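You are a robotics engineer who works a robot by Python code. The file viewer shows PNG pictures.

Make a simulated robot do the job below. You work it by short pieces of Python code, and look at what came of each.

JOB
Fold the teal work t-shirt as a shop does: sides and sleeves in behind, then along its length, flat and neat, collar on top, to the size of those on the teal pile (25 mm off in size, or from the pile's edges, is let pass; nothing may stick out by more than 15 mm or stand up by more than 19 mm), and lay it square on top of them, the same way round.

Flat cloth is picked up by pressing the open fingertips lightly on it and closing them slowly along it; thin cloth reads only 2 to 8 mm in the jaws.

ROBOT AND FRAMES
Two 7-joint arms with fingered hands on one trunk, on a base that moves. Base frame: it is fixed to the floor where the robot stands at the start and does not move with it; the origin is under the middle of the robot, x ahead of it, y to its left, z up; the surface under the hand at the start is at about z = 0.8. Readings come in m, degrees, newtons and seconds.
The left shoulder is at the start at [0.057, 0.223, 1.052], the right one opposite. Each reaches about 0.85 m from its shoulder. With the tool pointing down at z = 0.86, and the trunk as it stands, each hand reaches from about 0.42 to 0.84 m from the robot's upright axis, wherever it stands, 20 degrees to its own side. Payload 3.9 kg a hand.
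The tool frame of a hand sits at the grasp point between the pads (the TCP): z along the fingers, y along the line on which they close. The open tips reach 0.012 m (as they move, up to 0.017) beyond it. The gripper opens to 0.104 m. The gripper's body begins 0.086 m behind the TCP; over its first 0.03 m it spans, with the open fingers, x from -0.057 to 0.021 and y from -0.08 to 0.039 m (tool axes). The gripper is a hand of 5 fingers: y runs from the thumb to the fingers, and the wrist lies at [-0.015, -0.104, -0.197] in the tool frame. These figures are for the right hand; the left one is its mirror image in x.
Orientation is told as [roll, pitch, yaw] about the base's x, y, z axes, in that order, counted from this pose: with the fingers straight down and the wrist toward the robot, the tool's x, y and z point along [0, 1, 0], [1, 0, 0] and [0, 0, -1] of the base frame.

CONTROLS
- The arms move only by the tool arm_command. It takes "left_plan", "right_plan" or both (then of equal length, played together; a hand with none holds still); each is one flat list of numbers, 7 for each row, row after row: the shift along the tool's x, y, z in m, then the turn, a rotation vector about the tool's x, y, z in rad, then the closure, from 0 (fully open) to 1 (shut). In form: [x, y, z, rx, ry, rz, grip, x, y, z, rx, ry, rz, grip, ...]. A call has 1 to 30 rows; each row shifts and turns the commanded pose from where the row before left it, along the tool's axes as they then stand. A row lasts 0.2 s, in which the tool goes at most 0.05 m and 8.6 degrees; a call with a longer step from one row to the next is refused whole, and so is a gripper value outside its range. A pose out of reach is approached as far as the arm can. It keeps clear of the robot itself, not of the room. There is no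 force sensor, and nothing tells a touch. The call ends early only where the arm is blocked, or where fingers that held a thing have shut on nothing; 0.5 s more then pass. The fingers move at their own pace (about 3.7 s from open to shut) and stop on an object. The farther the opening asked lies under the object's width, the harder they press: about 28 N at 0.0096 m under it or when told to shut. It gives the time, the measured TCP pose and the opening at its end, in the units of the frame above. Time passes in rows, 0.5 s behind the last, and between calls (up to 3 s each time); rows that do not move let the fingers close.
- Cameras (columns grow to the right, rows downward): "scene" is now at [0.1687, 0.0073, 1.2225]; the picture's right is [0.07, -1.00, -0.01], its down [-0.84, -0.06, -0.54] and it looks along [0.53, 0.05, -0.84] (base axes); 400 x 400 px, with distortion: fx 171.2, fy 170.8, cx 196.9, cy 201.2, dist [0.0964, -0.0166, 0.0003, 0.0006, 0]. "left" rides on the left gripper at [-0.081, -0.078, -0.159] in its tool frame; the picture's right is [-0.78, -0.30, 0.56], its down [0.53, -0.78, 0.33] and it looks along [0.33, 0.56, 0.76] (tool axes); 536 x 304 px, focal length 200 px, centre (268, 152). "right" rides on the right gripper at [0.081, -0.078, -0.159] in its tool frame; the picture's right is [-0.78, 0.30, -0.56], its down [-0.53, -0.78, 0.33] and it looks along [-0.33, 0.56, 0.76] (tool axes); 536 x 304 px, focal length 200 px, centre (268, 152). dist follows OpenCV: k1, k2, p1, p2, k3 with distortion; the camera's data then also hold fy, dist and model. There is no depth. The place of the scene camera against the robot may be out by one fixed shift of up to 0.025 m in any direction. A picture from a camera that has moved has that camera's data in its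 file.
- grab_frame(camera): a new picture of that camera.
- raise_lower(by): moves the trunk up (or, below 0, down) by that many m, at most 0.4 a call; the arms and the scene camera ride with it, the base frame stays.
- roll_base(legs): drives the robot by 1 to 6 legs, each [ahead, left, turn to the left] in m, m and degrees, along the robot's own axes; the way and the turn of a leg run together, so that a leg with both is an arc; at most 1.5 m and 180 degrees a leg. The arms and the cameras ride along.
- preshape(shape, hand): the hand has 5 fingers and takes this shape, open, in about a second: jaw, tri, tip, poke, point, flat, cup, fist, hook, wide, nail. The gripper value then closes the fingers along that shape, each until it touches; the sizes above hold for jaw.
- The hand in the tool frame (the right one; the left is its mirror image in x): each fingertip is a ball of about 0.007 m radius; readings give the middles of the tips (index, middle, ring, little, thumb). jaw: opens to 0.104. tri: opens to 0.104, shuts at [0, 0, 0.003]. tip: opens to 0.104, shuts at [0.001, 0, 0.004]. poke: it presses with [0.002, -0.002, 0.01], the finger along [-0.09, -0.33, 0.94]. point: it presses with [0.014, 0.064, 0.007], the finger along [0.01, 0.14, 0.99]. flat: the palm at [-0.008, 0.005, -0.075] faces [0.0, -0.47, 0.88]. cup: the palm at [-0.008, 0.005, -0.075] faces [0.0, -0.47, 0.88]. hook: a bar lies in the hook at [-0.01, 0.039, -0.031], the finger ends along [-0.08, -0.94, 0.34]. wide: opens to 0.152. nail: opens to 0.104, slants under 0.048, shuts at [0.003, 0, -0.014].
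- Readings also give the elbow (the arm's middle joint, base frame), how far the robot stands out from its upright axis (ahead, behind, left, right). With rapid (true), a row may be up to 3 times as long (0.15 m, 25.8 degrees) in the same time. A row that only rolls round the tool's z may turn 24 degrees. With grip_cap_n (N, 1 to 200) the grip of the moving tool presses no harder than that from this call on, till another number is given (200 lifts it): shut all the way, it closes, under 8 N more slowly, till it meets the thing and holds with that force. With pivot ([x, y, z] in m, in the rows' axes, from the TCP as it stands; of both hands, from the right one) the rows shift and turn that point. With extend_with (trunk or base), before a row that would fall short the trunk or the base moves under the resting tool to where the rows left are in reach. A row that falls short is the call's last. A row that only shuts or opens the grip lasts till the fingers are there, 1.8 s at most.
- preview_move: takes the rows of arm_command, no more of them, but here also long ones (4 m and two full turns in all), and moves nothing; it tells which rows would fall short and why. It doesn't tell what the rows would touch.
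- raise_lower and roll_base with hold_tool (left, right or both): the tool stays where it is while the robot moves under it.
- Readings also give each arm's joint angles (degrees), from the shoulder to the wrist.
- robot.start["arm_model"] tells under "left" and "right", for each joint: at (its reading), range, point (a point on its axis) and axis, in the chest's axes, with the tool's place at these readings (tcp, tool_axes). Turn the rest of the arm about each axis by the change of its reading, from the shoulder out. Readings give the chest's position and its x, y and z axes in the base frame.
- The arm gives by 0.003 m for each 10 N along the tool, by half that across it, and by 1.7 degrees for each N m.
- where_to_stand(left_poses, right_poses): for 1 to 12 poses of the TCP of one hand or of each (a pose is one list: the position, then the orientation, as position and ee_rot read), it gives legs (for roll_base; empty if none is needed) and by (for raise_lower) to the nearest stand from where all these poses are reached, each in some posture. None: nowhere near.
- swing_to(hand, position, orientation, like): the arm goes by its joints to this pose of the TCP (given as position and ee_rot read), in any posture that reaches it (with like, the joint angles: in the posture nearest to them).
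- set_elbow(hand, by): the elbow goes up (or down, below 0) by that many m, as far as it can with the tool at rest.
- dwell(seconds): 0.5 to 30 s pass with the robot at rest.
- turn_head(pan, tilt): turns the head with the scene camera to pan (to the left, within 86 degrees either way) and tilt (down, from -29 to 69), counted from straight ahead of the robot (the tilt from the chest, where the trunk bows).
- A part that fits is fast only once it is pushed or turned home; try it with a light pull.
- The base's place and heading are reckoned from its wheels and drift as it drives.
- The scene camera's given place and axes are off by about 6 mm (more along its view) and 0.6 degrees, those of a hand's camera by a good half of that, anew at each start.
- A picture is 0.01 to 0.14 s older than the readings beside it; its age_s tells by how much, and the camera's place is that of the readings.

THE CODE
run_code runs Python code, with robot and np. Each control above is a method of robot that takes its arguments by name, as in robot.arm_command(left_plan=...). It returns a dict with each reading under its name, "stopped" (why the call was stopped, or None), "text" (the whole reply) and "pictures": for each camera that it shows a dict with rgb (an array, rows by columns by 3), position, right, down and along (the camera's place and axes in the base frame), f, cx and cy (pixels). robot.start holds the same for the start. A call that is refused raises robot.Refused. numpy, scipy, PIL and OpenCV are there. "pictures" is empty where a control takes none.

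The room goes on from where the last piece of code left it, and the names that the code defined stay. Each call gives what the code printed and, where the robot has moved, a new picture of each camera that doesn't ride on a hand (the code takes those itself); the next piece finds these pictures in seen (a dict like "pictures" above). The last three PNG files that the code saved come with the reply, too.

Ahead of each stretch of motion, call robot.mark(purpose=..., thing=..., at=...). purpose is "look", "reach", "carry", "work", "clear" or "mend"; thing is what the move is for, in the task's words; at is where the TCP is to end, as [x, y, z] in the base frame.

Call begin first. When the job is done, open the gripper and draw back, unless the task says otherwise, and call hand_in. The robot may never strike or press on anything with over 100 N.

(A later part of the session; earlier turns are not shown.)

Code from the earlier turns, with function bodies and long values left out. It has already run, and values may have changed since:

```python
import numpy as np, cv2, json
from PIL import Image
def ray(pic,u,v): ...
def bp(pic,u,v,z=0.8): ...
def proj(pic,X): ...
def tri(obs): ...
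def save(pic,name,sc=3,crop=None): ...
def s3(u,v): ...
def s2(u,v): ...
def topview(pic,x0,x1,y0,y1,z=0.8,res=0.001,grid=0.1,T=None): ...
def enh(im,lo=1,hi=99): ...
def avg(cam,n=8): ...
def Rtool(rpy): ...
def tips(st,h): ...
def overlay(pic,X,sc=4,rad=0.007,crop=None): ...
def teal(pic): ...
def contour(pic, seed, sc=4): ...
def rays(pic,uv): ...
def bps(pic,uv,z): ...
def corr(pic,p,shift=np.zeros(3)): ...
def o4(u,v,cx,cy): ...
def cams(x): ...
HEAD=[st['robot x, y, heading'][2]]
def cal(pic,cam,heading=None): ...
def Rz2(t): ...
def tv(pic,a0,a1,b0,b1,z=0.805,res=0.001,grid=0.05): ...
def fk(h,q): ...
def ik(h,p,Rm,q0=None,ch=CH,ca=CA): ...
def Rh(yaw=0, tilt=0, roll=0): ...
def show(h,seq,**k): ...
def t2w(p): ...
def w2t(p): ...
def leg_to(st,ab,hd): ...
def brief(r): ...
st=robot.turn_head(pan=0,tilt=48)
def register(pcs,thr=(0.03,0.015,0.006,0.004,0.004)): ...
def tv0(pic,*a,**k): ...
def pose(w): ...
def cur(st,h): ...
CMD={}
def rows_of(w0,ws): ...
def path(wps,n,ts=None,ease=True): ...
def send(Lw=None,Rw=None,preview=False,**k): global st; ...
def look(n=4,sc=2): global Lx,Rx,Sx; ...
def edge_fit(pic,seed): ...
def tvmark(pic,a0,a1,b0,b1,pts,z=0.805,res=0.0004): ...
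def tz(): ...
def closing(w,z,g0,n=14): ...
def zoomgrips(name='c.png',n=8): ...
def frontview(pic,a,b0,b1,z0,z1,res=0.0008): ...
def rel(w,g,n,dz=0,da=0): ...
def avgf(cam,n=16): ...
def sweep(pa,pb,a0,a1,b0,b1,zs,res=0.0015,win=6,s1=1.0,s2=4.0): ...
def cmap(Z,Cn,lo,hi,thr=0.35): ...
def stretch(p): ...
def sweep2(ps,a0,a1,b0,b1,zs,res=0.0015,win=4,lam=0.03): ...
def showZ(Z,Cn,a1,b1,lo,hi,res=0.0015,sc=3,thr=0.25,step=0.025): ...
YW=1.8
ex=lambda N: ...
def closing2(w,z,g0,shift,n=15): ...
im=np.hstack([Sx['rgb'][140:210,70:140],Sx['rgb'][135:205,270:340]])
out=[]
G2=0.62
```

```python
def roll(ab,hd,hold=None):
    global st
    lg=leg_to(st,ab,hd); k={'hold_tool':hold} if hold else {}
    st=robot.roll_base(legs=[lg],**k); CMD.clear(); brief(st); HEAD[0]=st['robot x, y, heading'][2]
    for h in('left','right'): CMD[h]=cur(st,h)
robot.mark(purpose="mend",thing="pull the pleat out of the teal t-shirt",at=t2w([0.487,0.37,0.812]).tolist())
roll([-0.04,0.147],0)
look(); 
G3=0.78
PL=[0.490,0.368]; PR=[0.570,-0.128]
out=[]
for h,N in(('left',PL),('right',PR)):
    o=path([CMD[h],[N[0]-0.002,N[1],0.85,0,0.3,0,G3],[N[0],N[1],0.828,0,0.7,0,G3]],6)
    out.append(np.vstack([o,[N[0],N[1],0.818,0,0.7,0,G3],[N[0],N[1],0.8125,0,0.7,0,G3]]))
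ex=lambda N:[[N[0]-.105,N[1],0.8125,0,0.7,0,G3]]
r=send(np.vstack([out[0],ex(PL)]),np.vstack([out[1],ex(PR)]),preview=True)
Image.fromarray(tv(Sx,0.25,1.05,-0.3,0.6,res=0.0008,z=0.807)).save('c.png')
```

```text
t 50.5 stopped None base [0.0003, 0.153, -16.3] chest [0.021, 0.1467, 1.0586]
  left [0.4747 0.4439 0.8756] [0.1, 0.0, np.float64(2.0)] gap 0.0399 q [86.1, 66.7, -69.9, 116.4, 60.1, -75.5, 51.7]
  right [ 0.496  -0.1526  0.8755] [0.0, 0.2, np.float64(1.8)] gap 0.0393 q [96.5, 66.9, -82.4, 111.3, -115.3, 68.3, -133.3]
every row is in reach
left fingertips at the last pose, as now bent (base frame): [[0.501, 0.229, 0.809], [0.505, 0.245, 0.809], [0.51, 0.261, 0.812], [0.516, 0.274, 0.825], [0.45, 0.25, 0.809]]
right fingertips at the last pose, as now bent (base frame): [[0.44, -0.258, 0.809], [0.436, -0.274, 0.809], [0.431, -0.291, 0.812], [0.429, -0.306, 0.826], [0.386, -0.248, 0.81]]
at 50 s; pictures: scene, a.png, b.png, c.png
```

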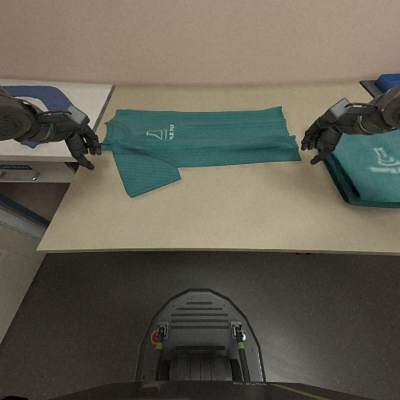

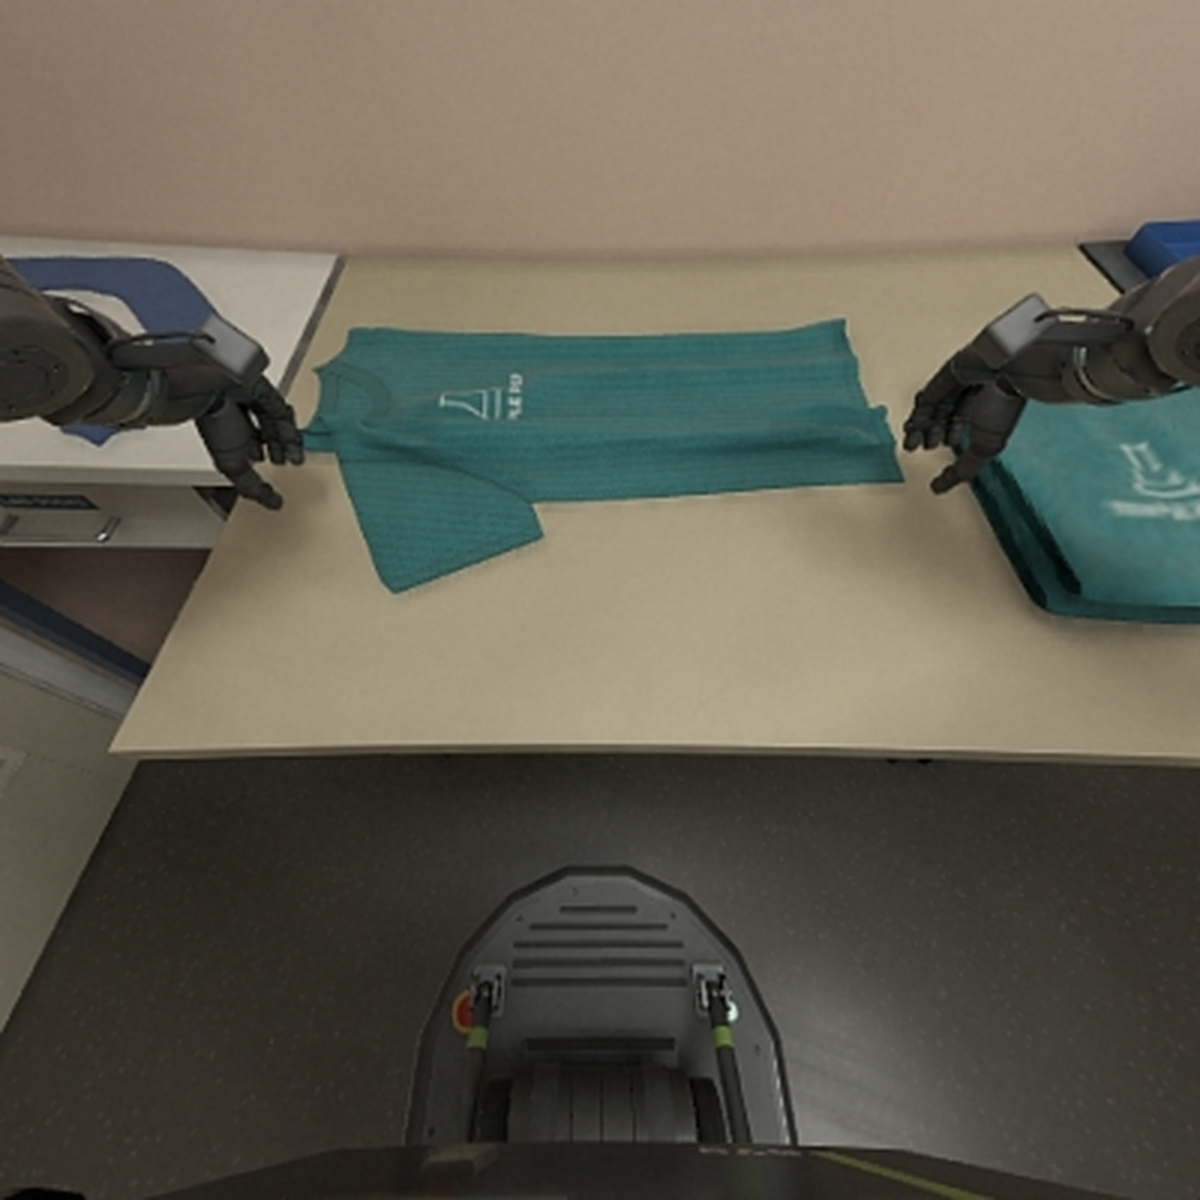

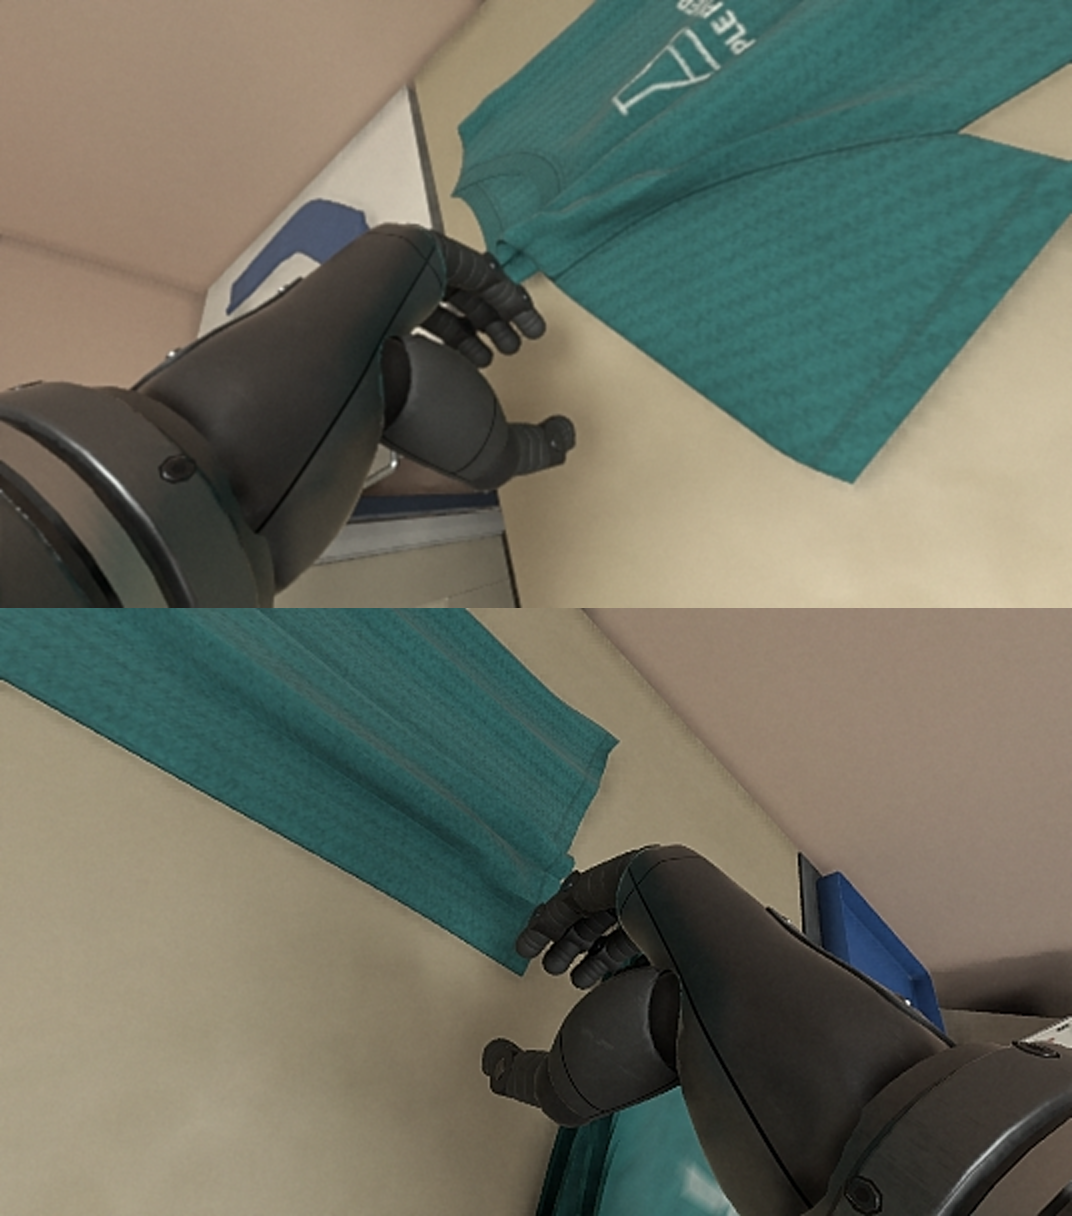

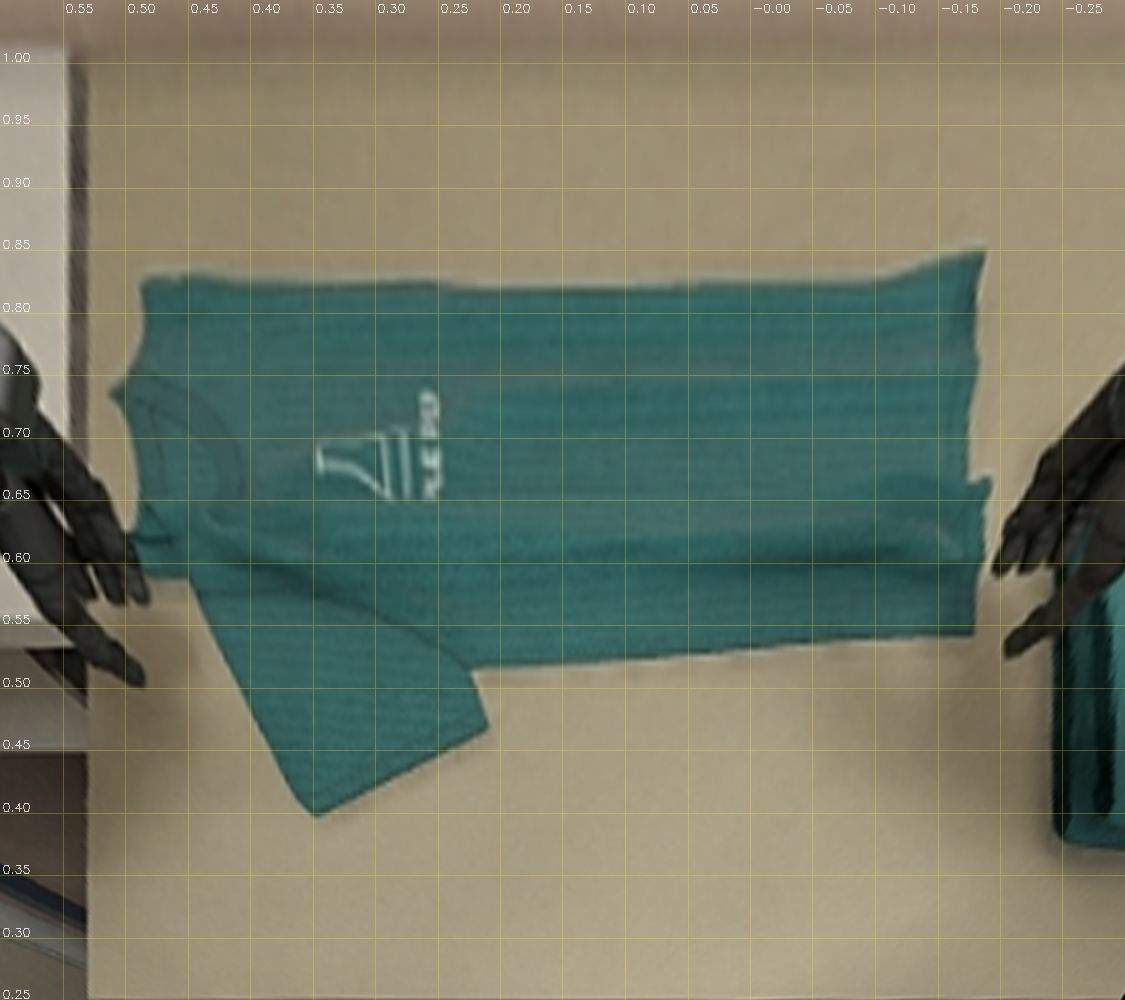

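```python
PL=[0.492,0.372]; PR=[0.568,-0.128]
out=[]
for h,N,d,db in(('left',PL,0.108,0.0),('right',PR,0.097,-0.004)):
    o=path([CMD[h],[N[0]-0.002,N[1],0.85,0,0.3,0,G3],[N[0],N[1],0.828,0,0.7,0,G3]],6)
    o=np.vstack([o,[N[0],N[1],0.818,0,0.7,0,G3],[N[0],N[1],0.8125,0,0.7,0,G3],[N[0],N[1],0.812,0,0.7,0,G3]])
    out.append(np.vstack([o,path([o[-1],[N[0]-d,N[1]+db,0.812,0,0.7,0,G3]],10)]))
r=send(*out); tz(); look(); Image.fromarray(tv(Sx,0.25,1.05,-0.3,0.6,res=0.0008,z=0.807)).save('c.png')
```

```text
t 54.7 stopped None base [0.0004, 0.153, -16.3] chest [0.02, 0.1468, 1.0592]
  left [0.3841 0.372  0.8133] [0.0, -0.9, np.float64(0.1)] gap 0.016 q [77.0, 66.1, -75.4, 137.3, 43.7, -79.6, 72.2]
  right [ 0.4703 -0.1315  0.8133] [0.1, -0.9, np.float64(0.1)] gap 0.0181 q [87.2, 67.5, -83.9, 118.4, -128.3, 65.1, -121.1]
left [[0.3972, 0.366, 0.8102], [0.3997, 0.383, 0.8094], [0.3942, 0.4004, 0.8118], [0.3955, 0.415, 0.8257], [0.372, 0.3721, 0.8108]]
right [[0.486, -0.1256, 0.8092], [0.4852, -0.1424, 0.8102], [0.4804, -0.159, 0.8123], [0.4839, -0.1748, 0.826], [0.4541, -0.1316, 0.8096]]
at 55 s; pictures: scene, a.png, b.png, c.png
```

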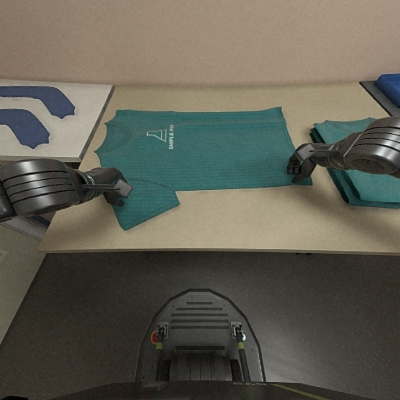

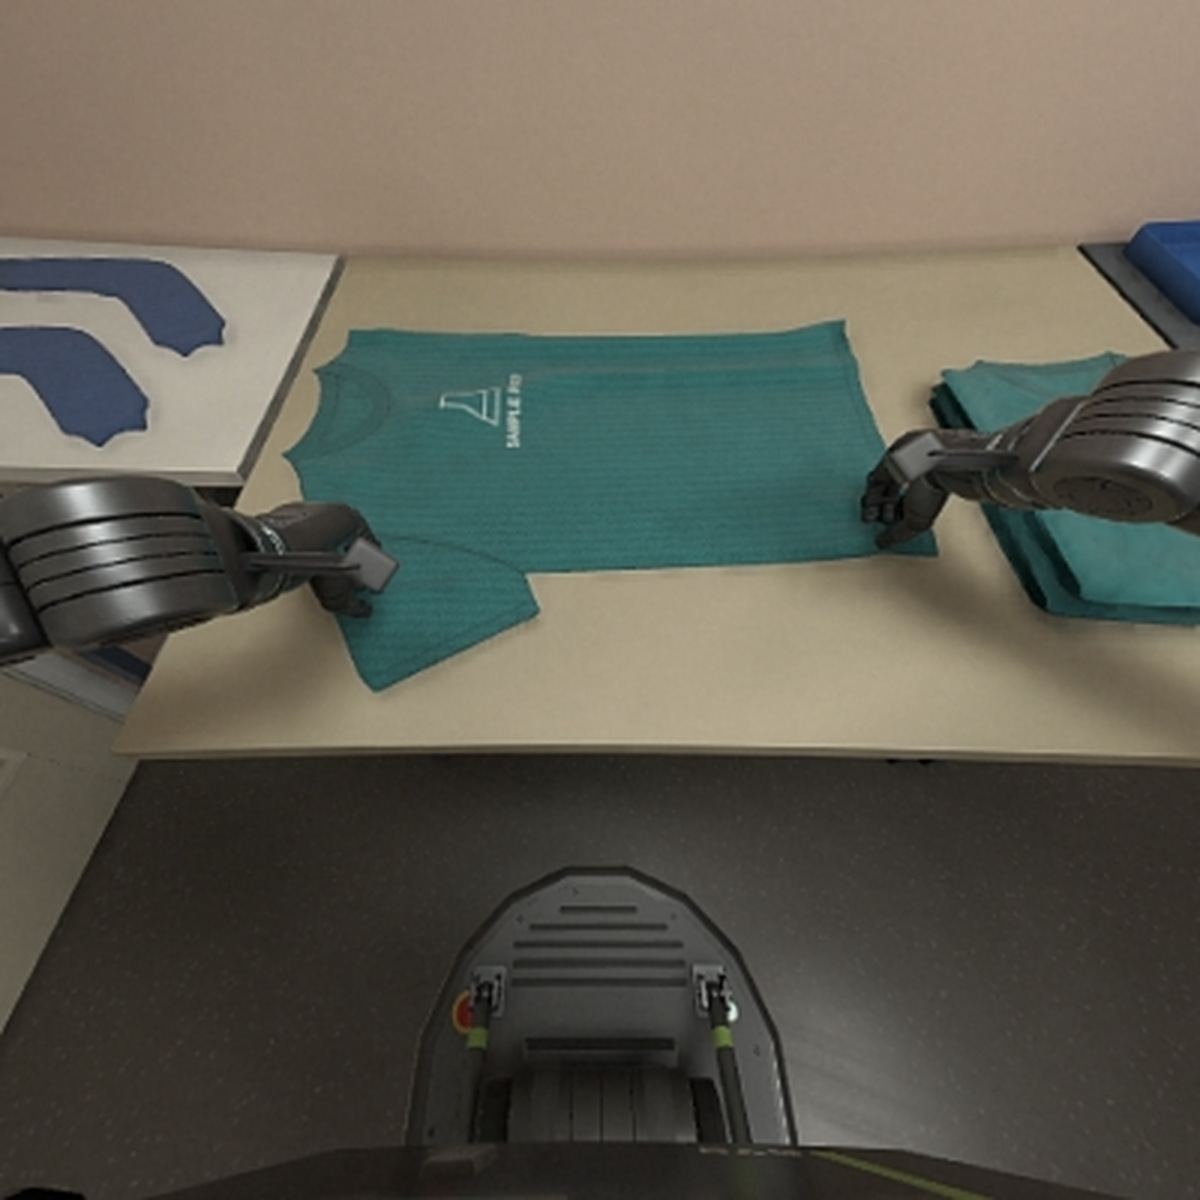

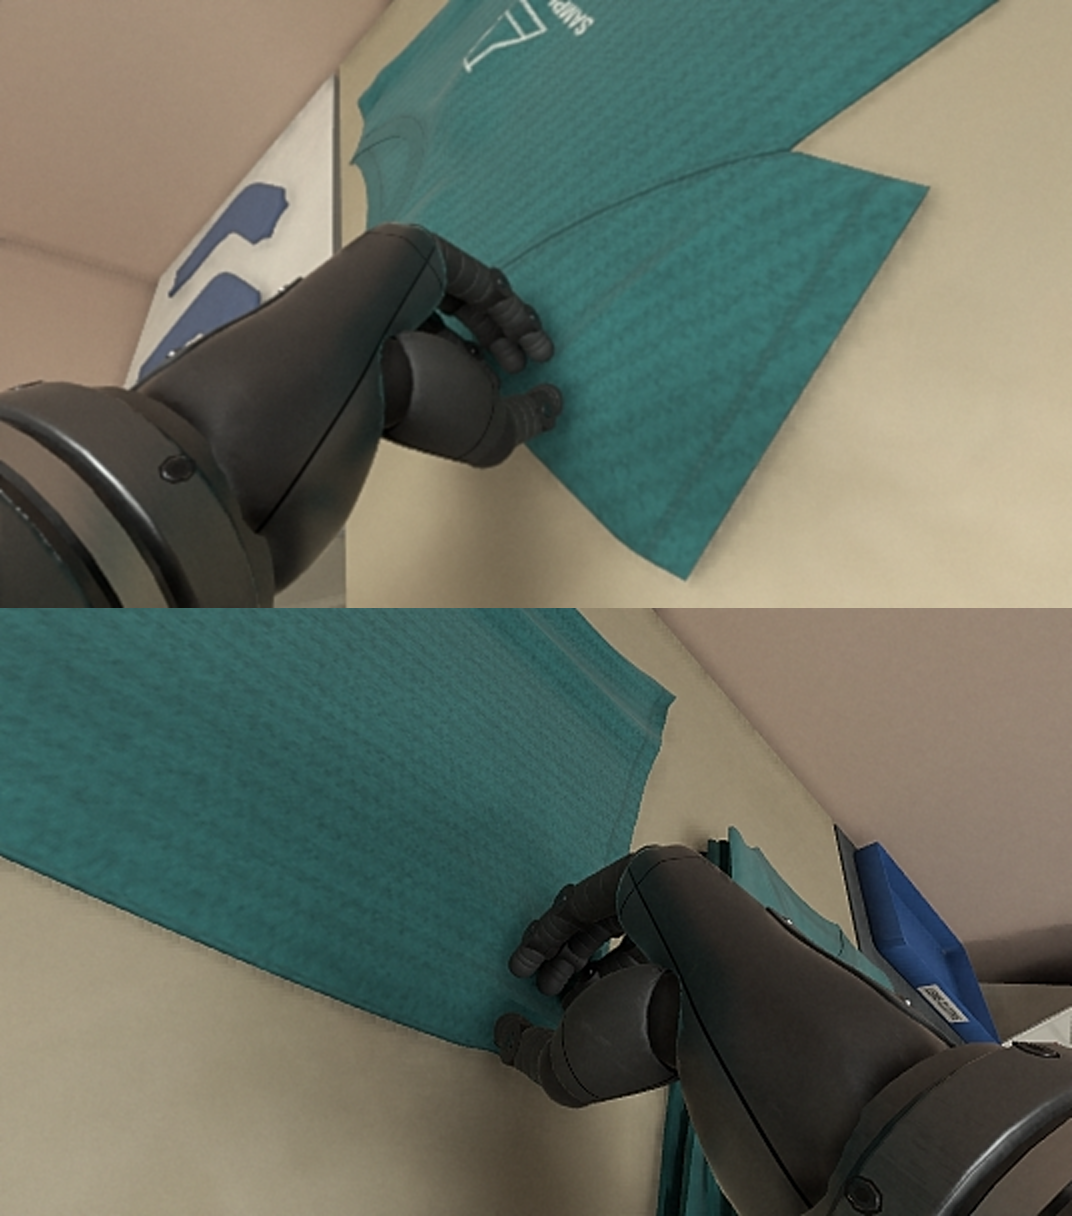

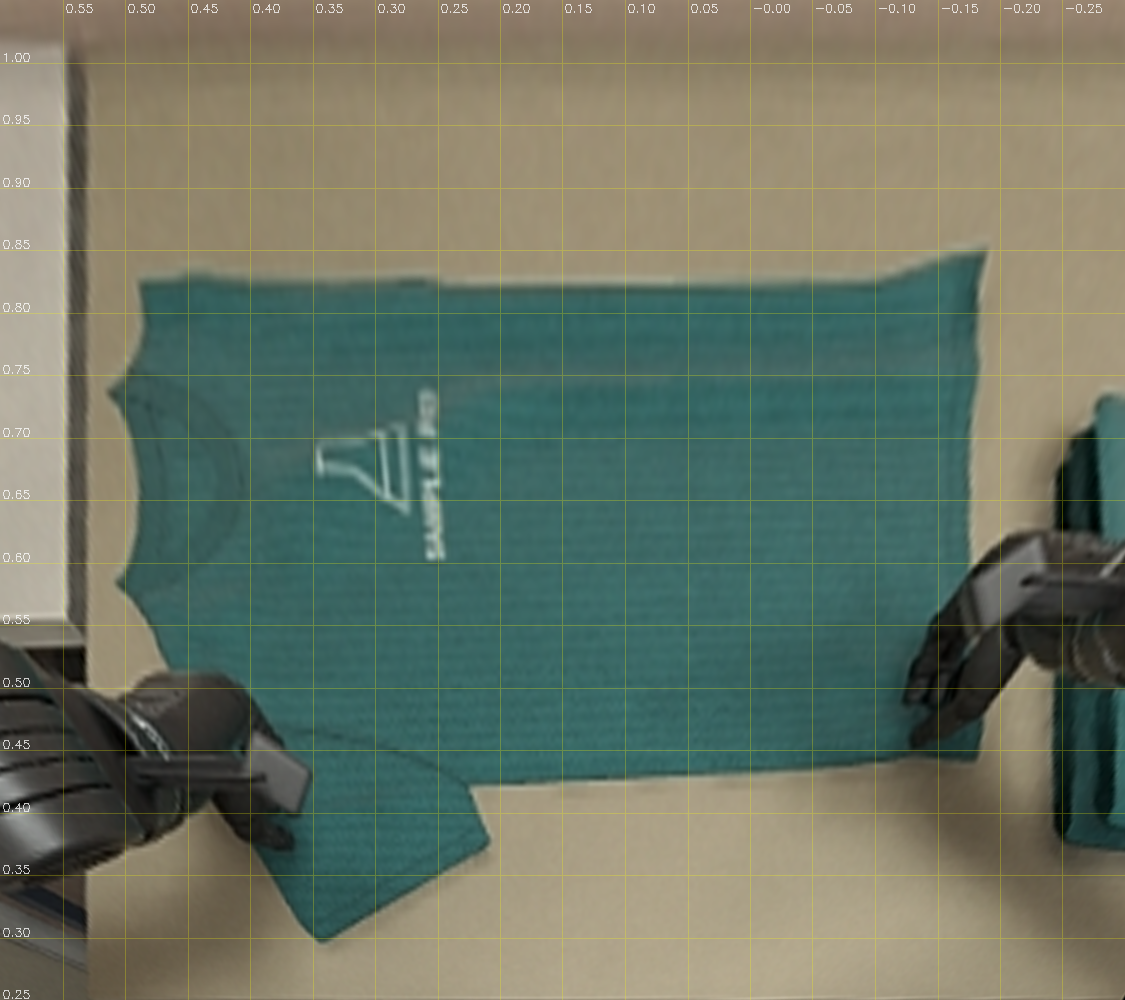

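```python
G1=0.44; NL=[0.522,0.437]; NR=[0.546,-0.143]; YW=2.2
robot.mark(purpose="reach",thing="teal work t-shirt, near fold line at shoulder and hem",at=t2w(NL+[0.812]).tolist())
out=[]
for h,N in(('left',NL),('right',NR)):
    w=CMD[h]; m=(w[:2]+N)/2
    o=path([w,[w[0]+0.003,w[1],0.83,0,0.7,0,G3],[m[0],m[1],0.845,1,0.7,0,0.55],[N[0],N[1],0.828,YW,0.7,0,G1]],10,ts=[0,0.22,0.6,1])
    o=np.vstack([o,[N[0],N[1],0.818,YW,0.7,0,G1],[N[0],N[1],0.813,YW,0.7,0,G1],[N[0],N[1],0.8115,YW,0.7,0,G1]]); out.append(o)
r=send(*out); tz(); look(); Image.fromarray(tv(Sx,0.25,1.05,-0.3,0.6,res=0.0008,z=0.807)).save('c.png')
```

```text
t 57.6 stopped None base [0.0004, 0.153, -16.3] chest [0.0207, 0.1468, 1.0586]
  left [0.5221 0.4374 0.8136] [-0.1, -0.7, np.float64(2.3)] gap 0.0569 q [80.2, 59.9, -72.9, 106.2, 52.2, -67.6, 51.7]
  right [ 0.5454 -0.1424  0.8135] [0.2, -0.7, np.float64(2.5)] gap 0.0569 q [89.9, 59.5, -84.9, 100.4, -121.6, 59.4, -133.4]
left [[0.5567, 0.4331, 0.8103], [0.5579, 0.4504, 0.8098], [0.5577, 0.4662, 0.8135], [0.56, 0.4821, 0.8257], [0.4852, 0.436, 0.8102]]
right [[0.5812, -0.1341, 0.81], [0.5816, -0.1523, 0.8111], [0.5823, -0.1689, 0.8132], [0.5861, -0.184, 0.8255], [0.5087, -0.1439, 0.8097]]
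at 58 s; pictures: scene, a.png, b.png, c.png
```

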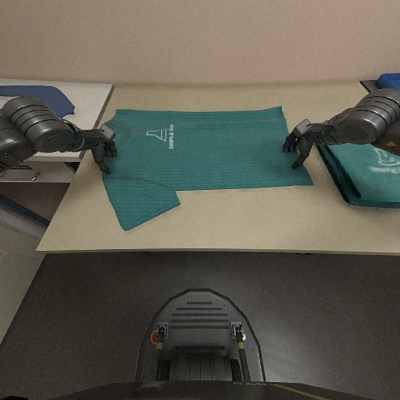

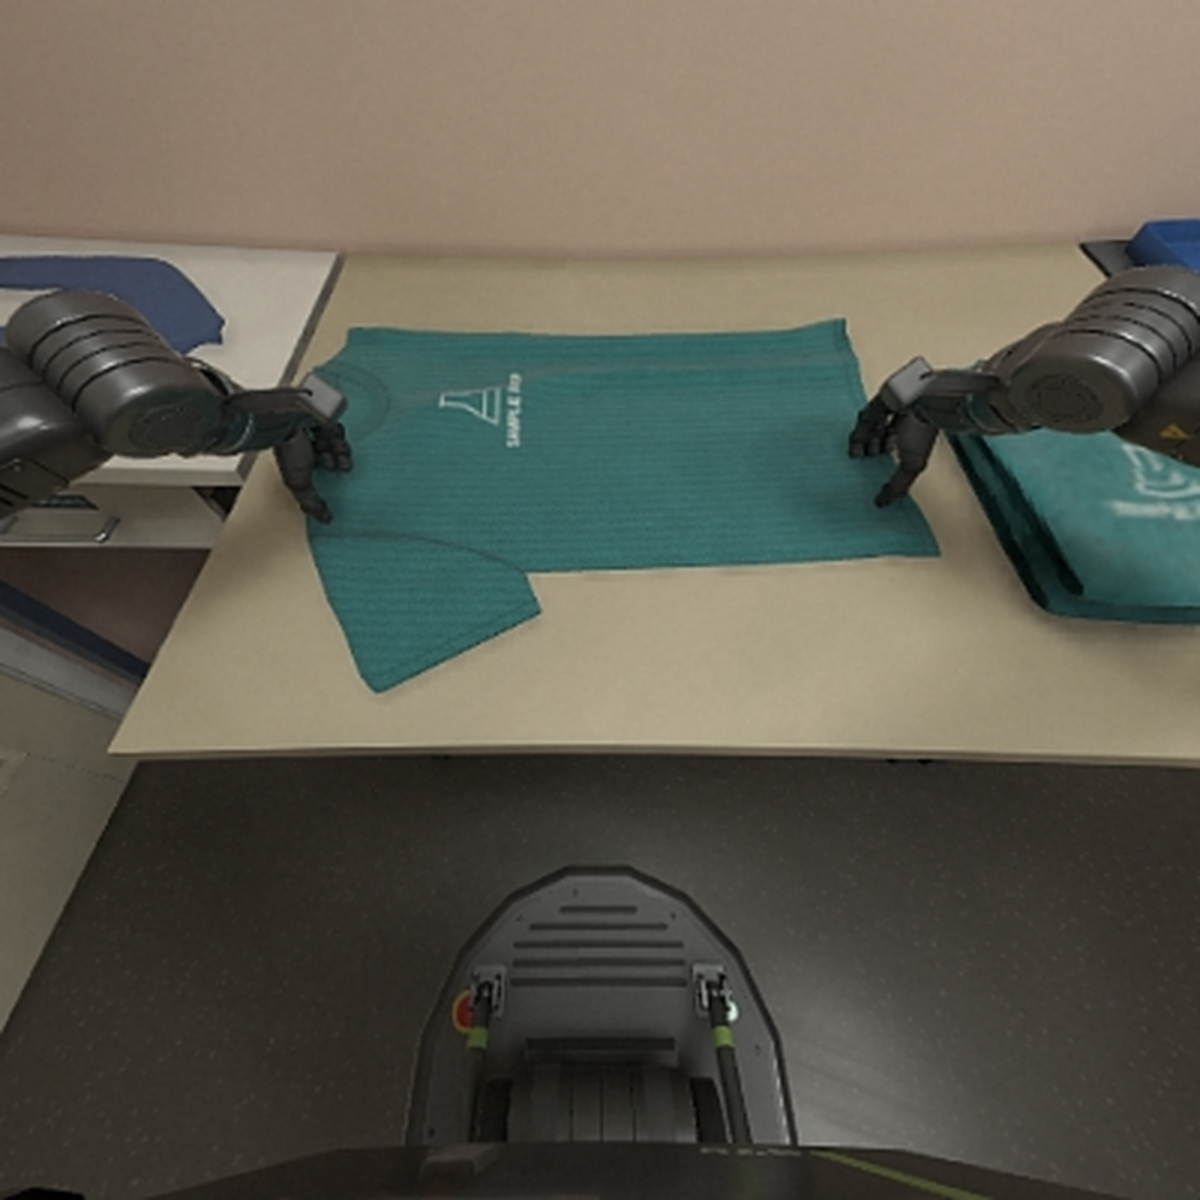

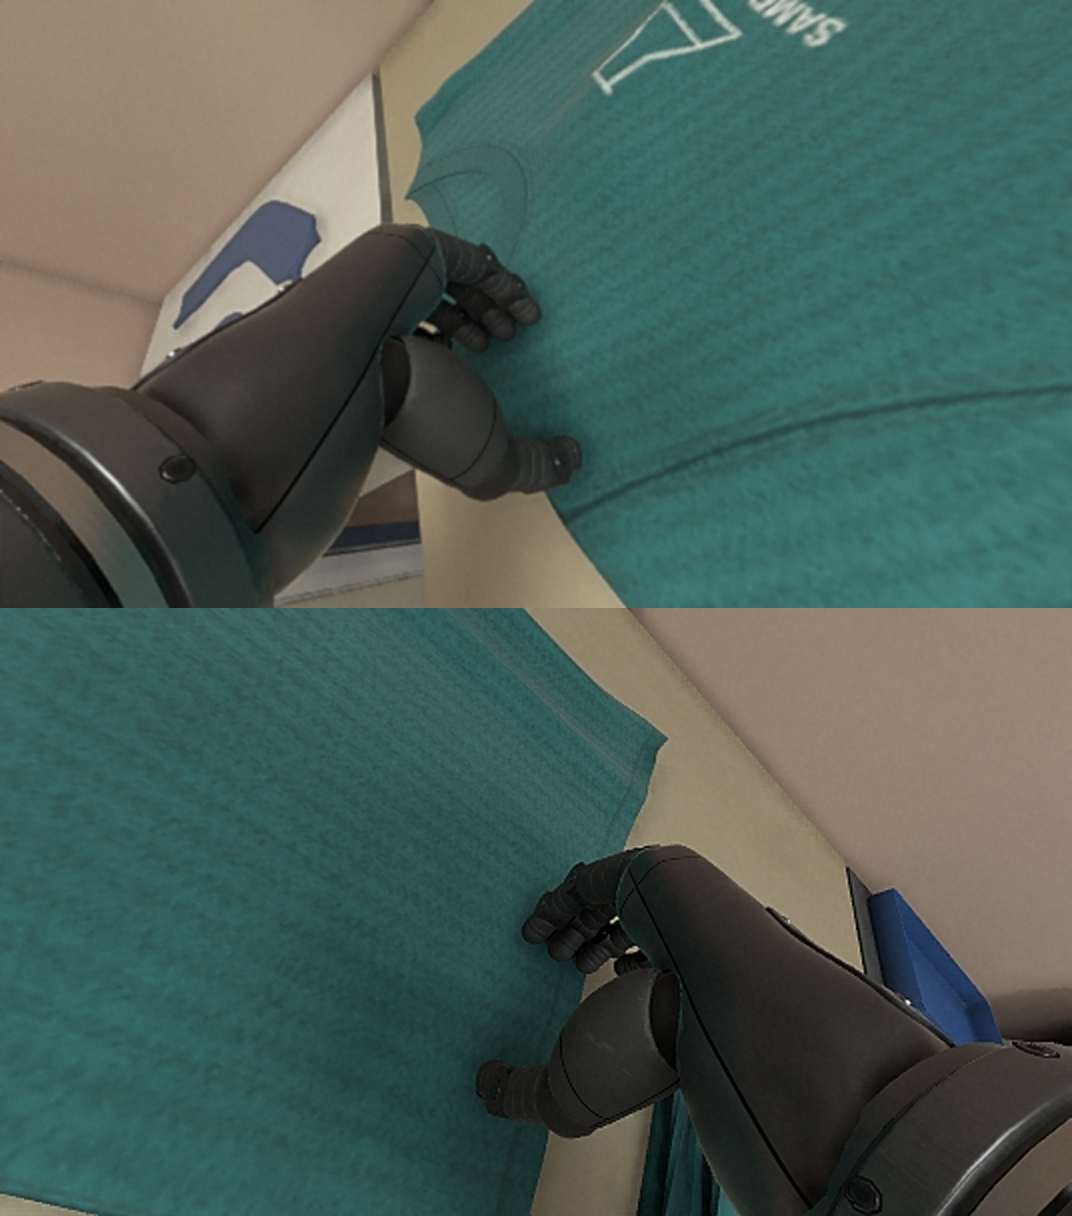

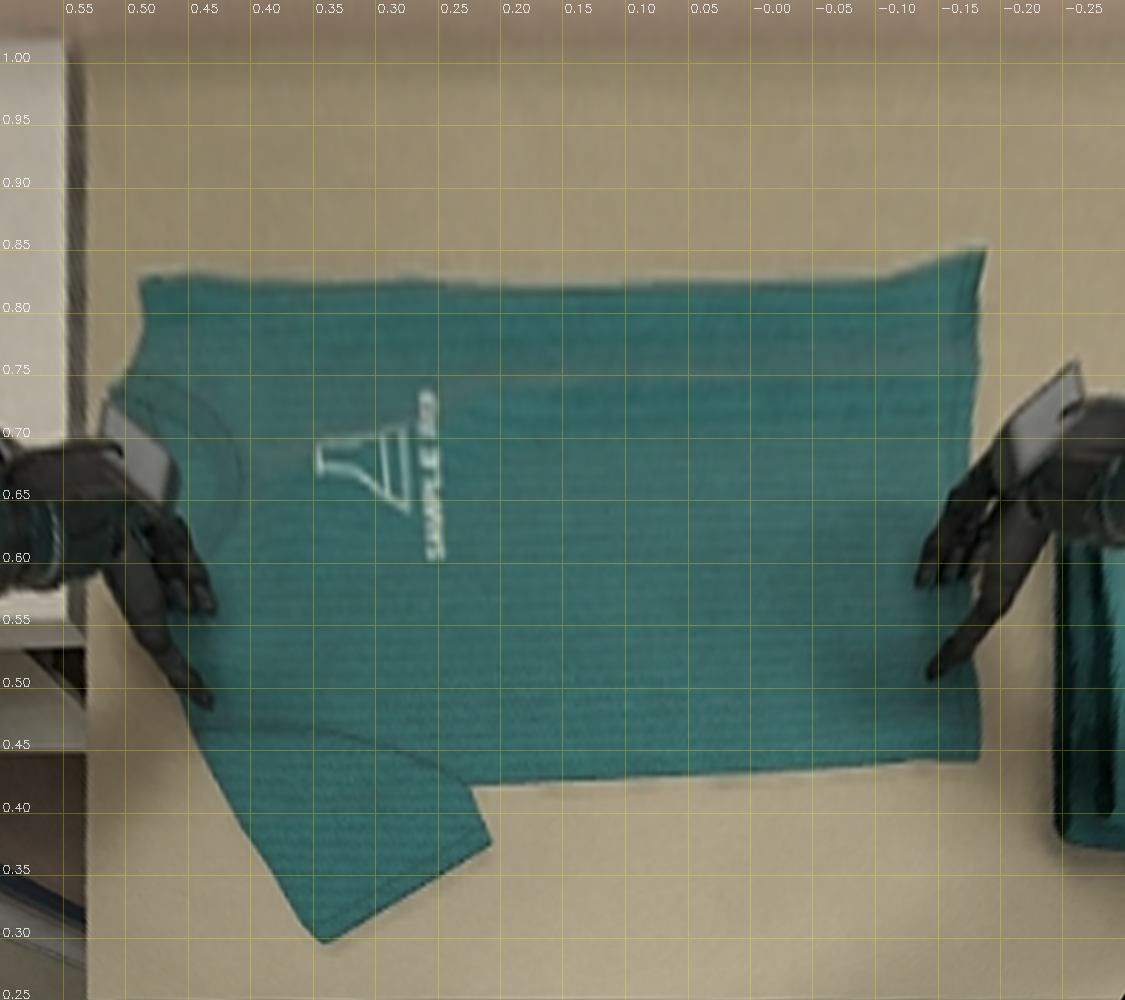

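```python
robot.mark(purpose="work",thing="pinch the teal t-shirt on the near fold line",at=t2w(NL+[0.812]).tolist())
def clos(w,z,g0,g1,n):
    return np.array([np.r_[w[:2],z,w[3:6],g0+(g1-g0)*(i+1)/n] for i in range(n)])
r=send(clos(CMD['left'],0.8115,G1,0.68,5),clos(CMD['right'],0.8115,G1,0.68,5)); tz(); look(); zoomgrips('c.png',8)
```

```text
t 60.1 stopped None base [0.0004, 0.153, -16.3] chest [0.0211, 0.1467, 1.0585]
  left [0.5219 0.4371 0.8126] [-0.1, -0.7, np.float64(2.3)] gap 0.0216 q [80.1, 59.9, -73.0, 106.3, 52.1, -67.6, 51.8]
  right [ 0.5456 -0.1424  0.8125] [0.2, -0.7, np.float64(2.5)] gap 0.0237 q [89.8, 59.5, -84.9, 100.4, -121.7, 59.3, -133.4]
left [[0.5369, 0.4316, 0.8103], [0.5383, 0.4493, 0.8094], [0.5354, 0.4656, 0.8127], [0.5369, 0.4801, 0.8246], [0.5118, 0.4366, 0.8111]]
right [[0.5612, -0.1358, 0.8099], [0.5648, -0.1523, 0.8096], [0.5627, -0.1689, 0.8118], [0.5655, -0.1836, 0.8248], [0.5347, -0.142, 0.8112]]
at 61 s; pictures: scene, a.png, b.png, c.png
```

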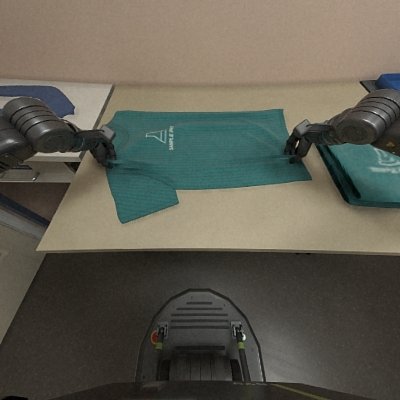

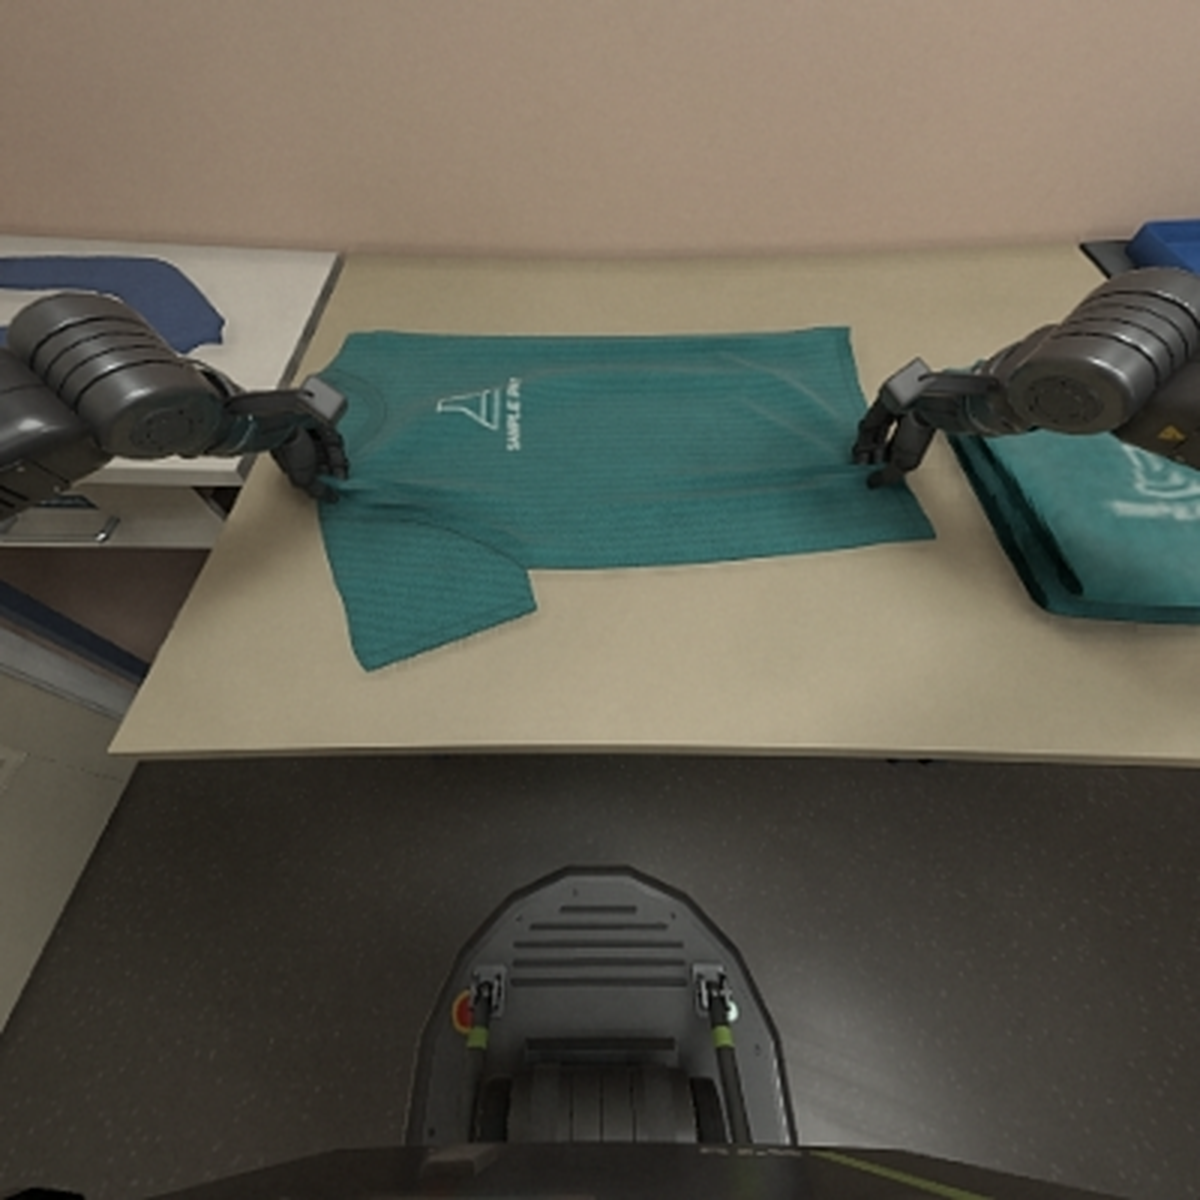

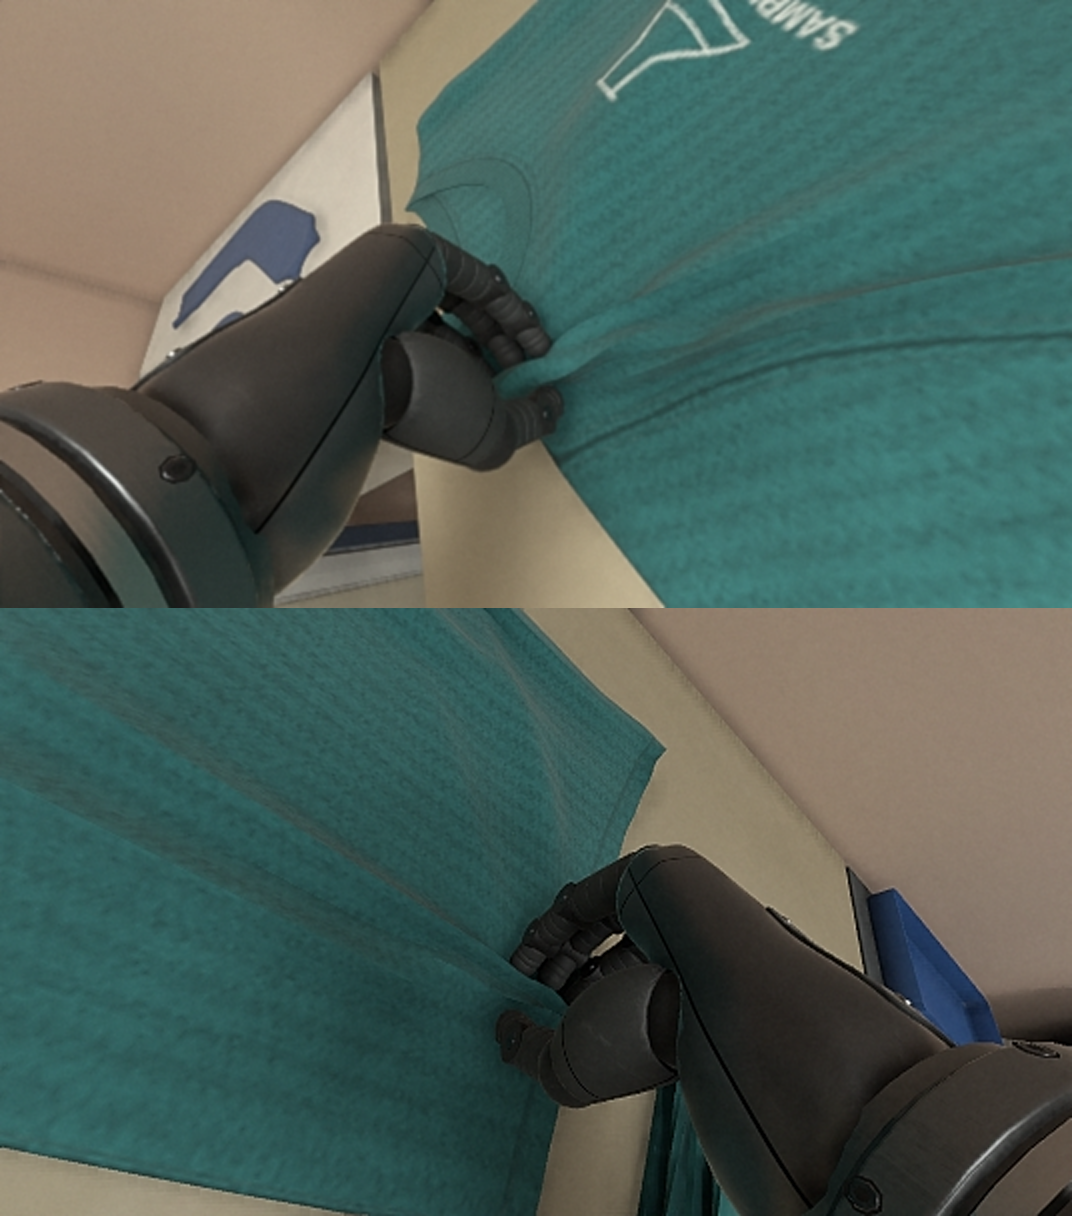

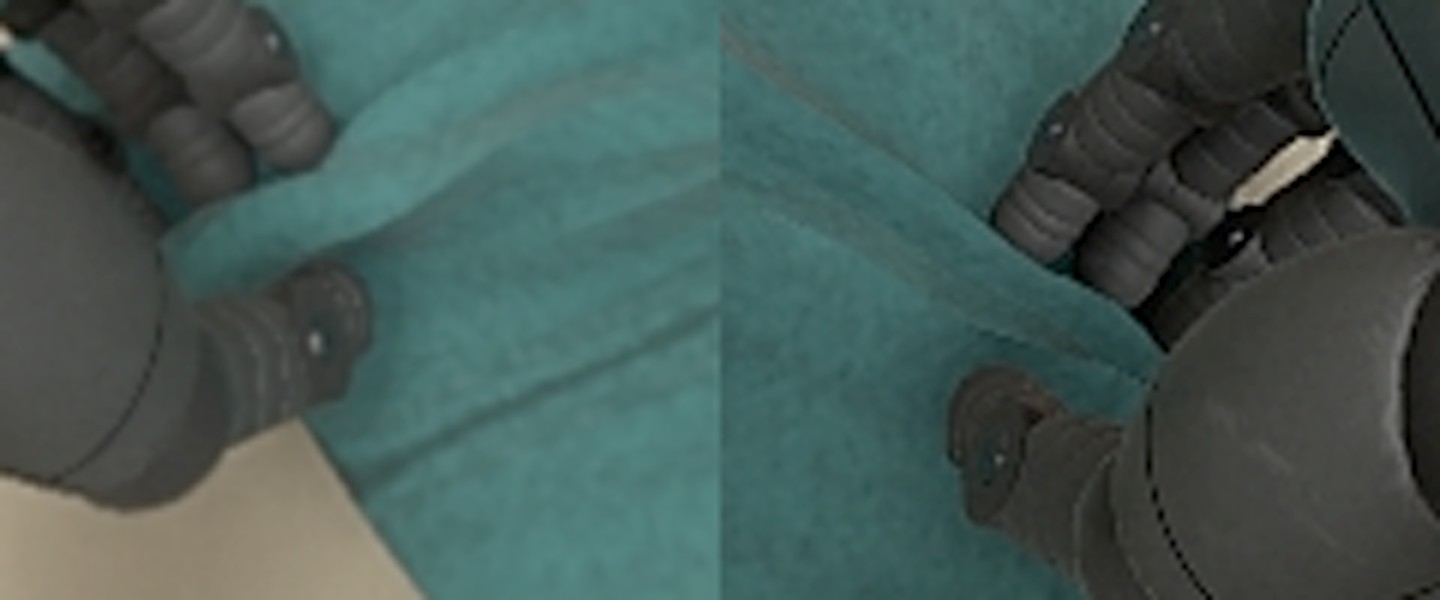

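```python
out=[]
for h,sg in(('left',1),('right',-1)):
    w=CMD[h].copy(); o=[]
    for i in range(12):
        q=w.copy(); q[1]+=sg*0.005*min(1,(i+1)/4); q[6]=0.68+0.32*np.clip((i-1)/7,0,1); o.append(q)
    out.append(np.array(o))
r=send(*out); tz(); look(); zoomgrips('c.png',8)
```

```text
t 64.1 stopped None base [0.0004, 0.153, -16.3] chest [0.0207, 0.1467, 1.0585]
  left [0.5218 0.4411 0.8134] [-0.1, -0.8, np.float64(2.2)] gap 0.0065 q [80.0, 60.4, -72.8, 106.1, 52.5, -67.1, 51.2]
  right [ 0.5459 -0.1474  0.8129] [0.2, -0.7, np.float64(2.5)] gap 0.0071 q [89.8, 59.9, -84.8, 100.0, -121.2, 58.9, -134.2]
left [[0.5338, 0.4375, 0.8099], [0.5318, 0.4515, 0.8103], [0.5269, 0.4697, 0.8125], [0.527, 0.4838, 0.8252], [0.5167, 0.44, 0.8125]]
right [[0.5589, -0.146, 0.8089], [0.5554, -0.159, 0.8112], [0.5522, -0.1741, 0.8131], [0.555, -0.1893, 0.8253], [0.5429, -0.1472, 0.8135]]
at 64 s; pictures: scene, a.png, b.png, c.png
```

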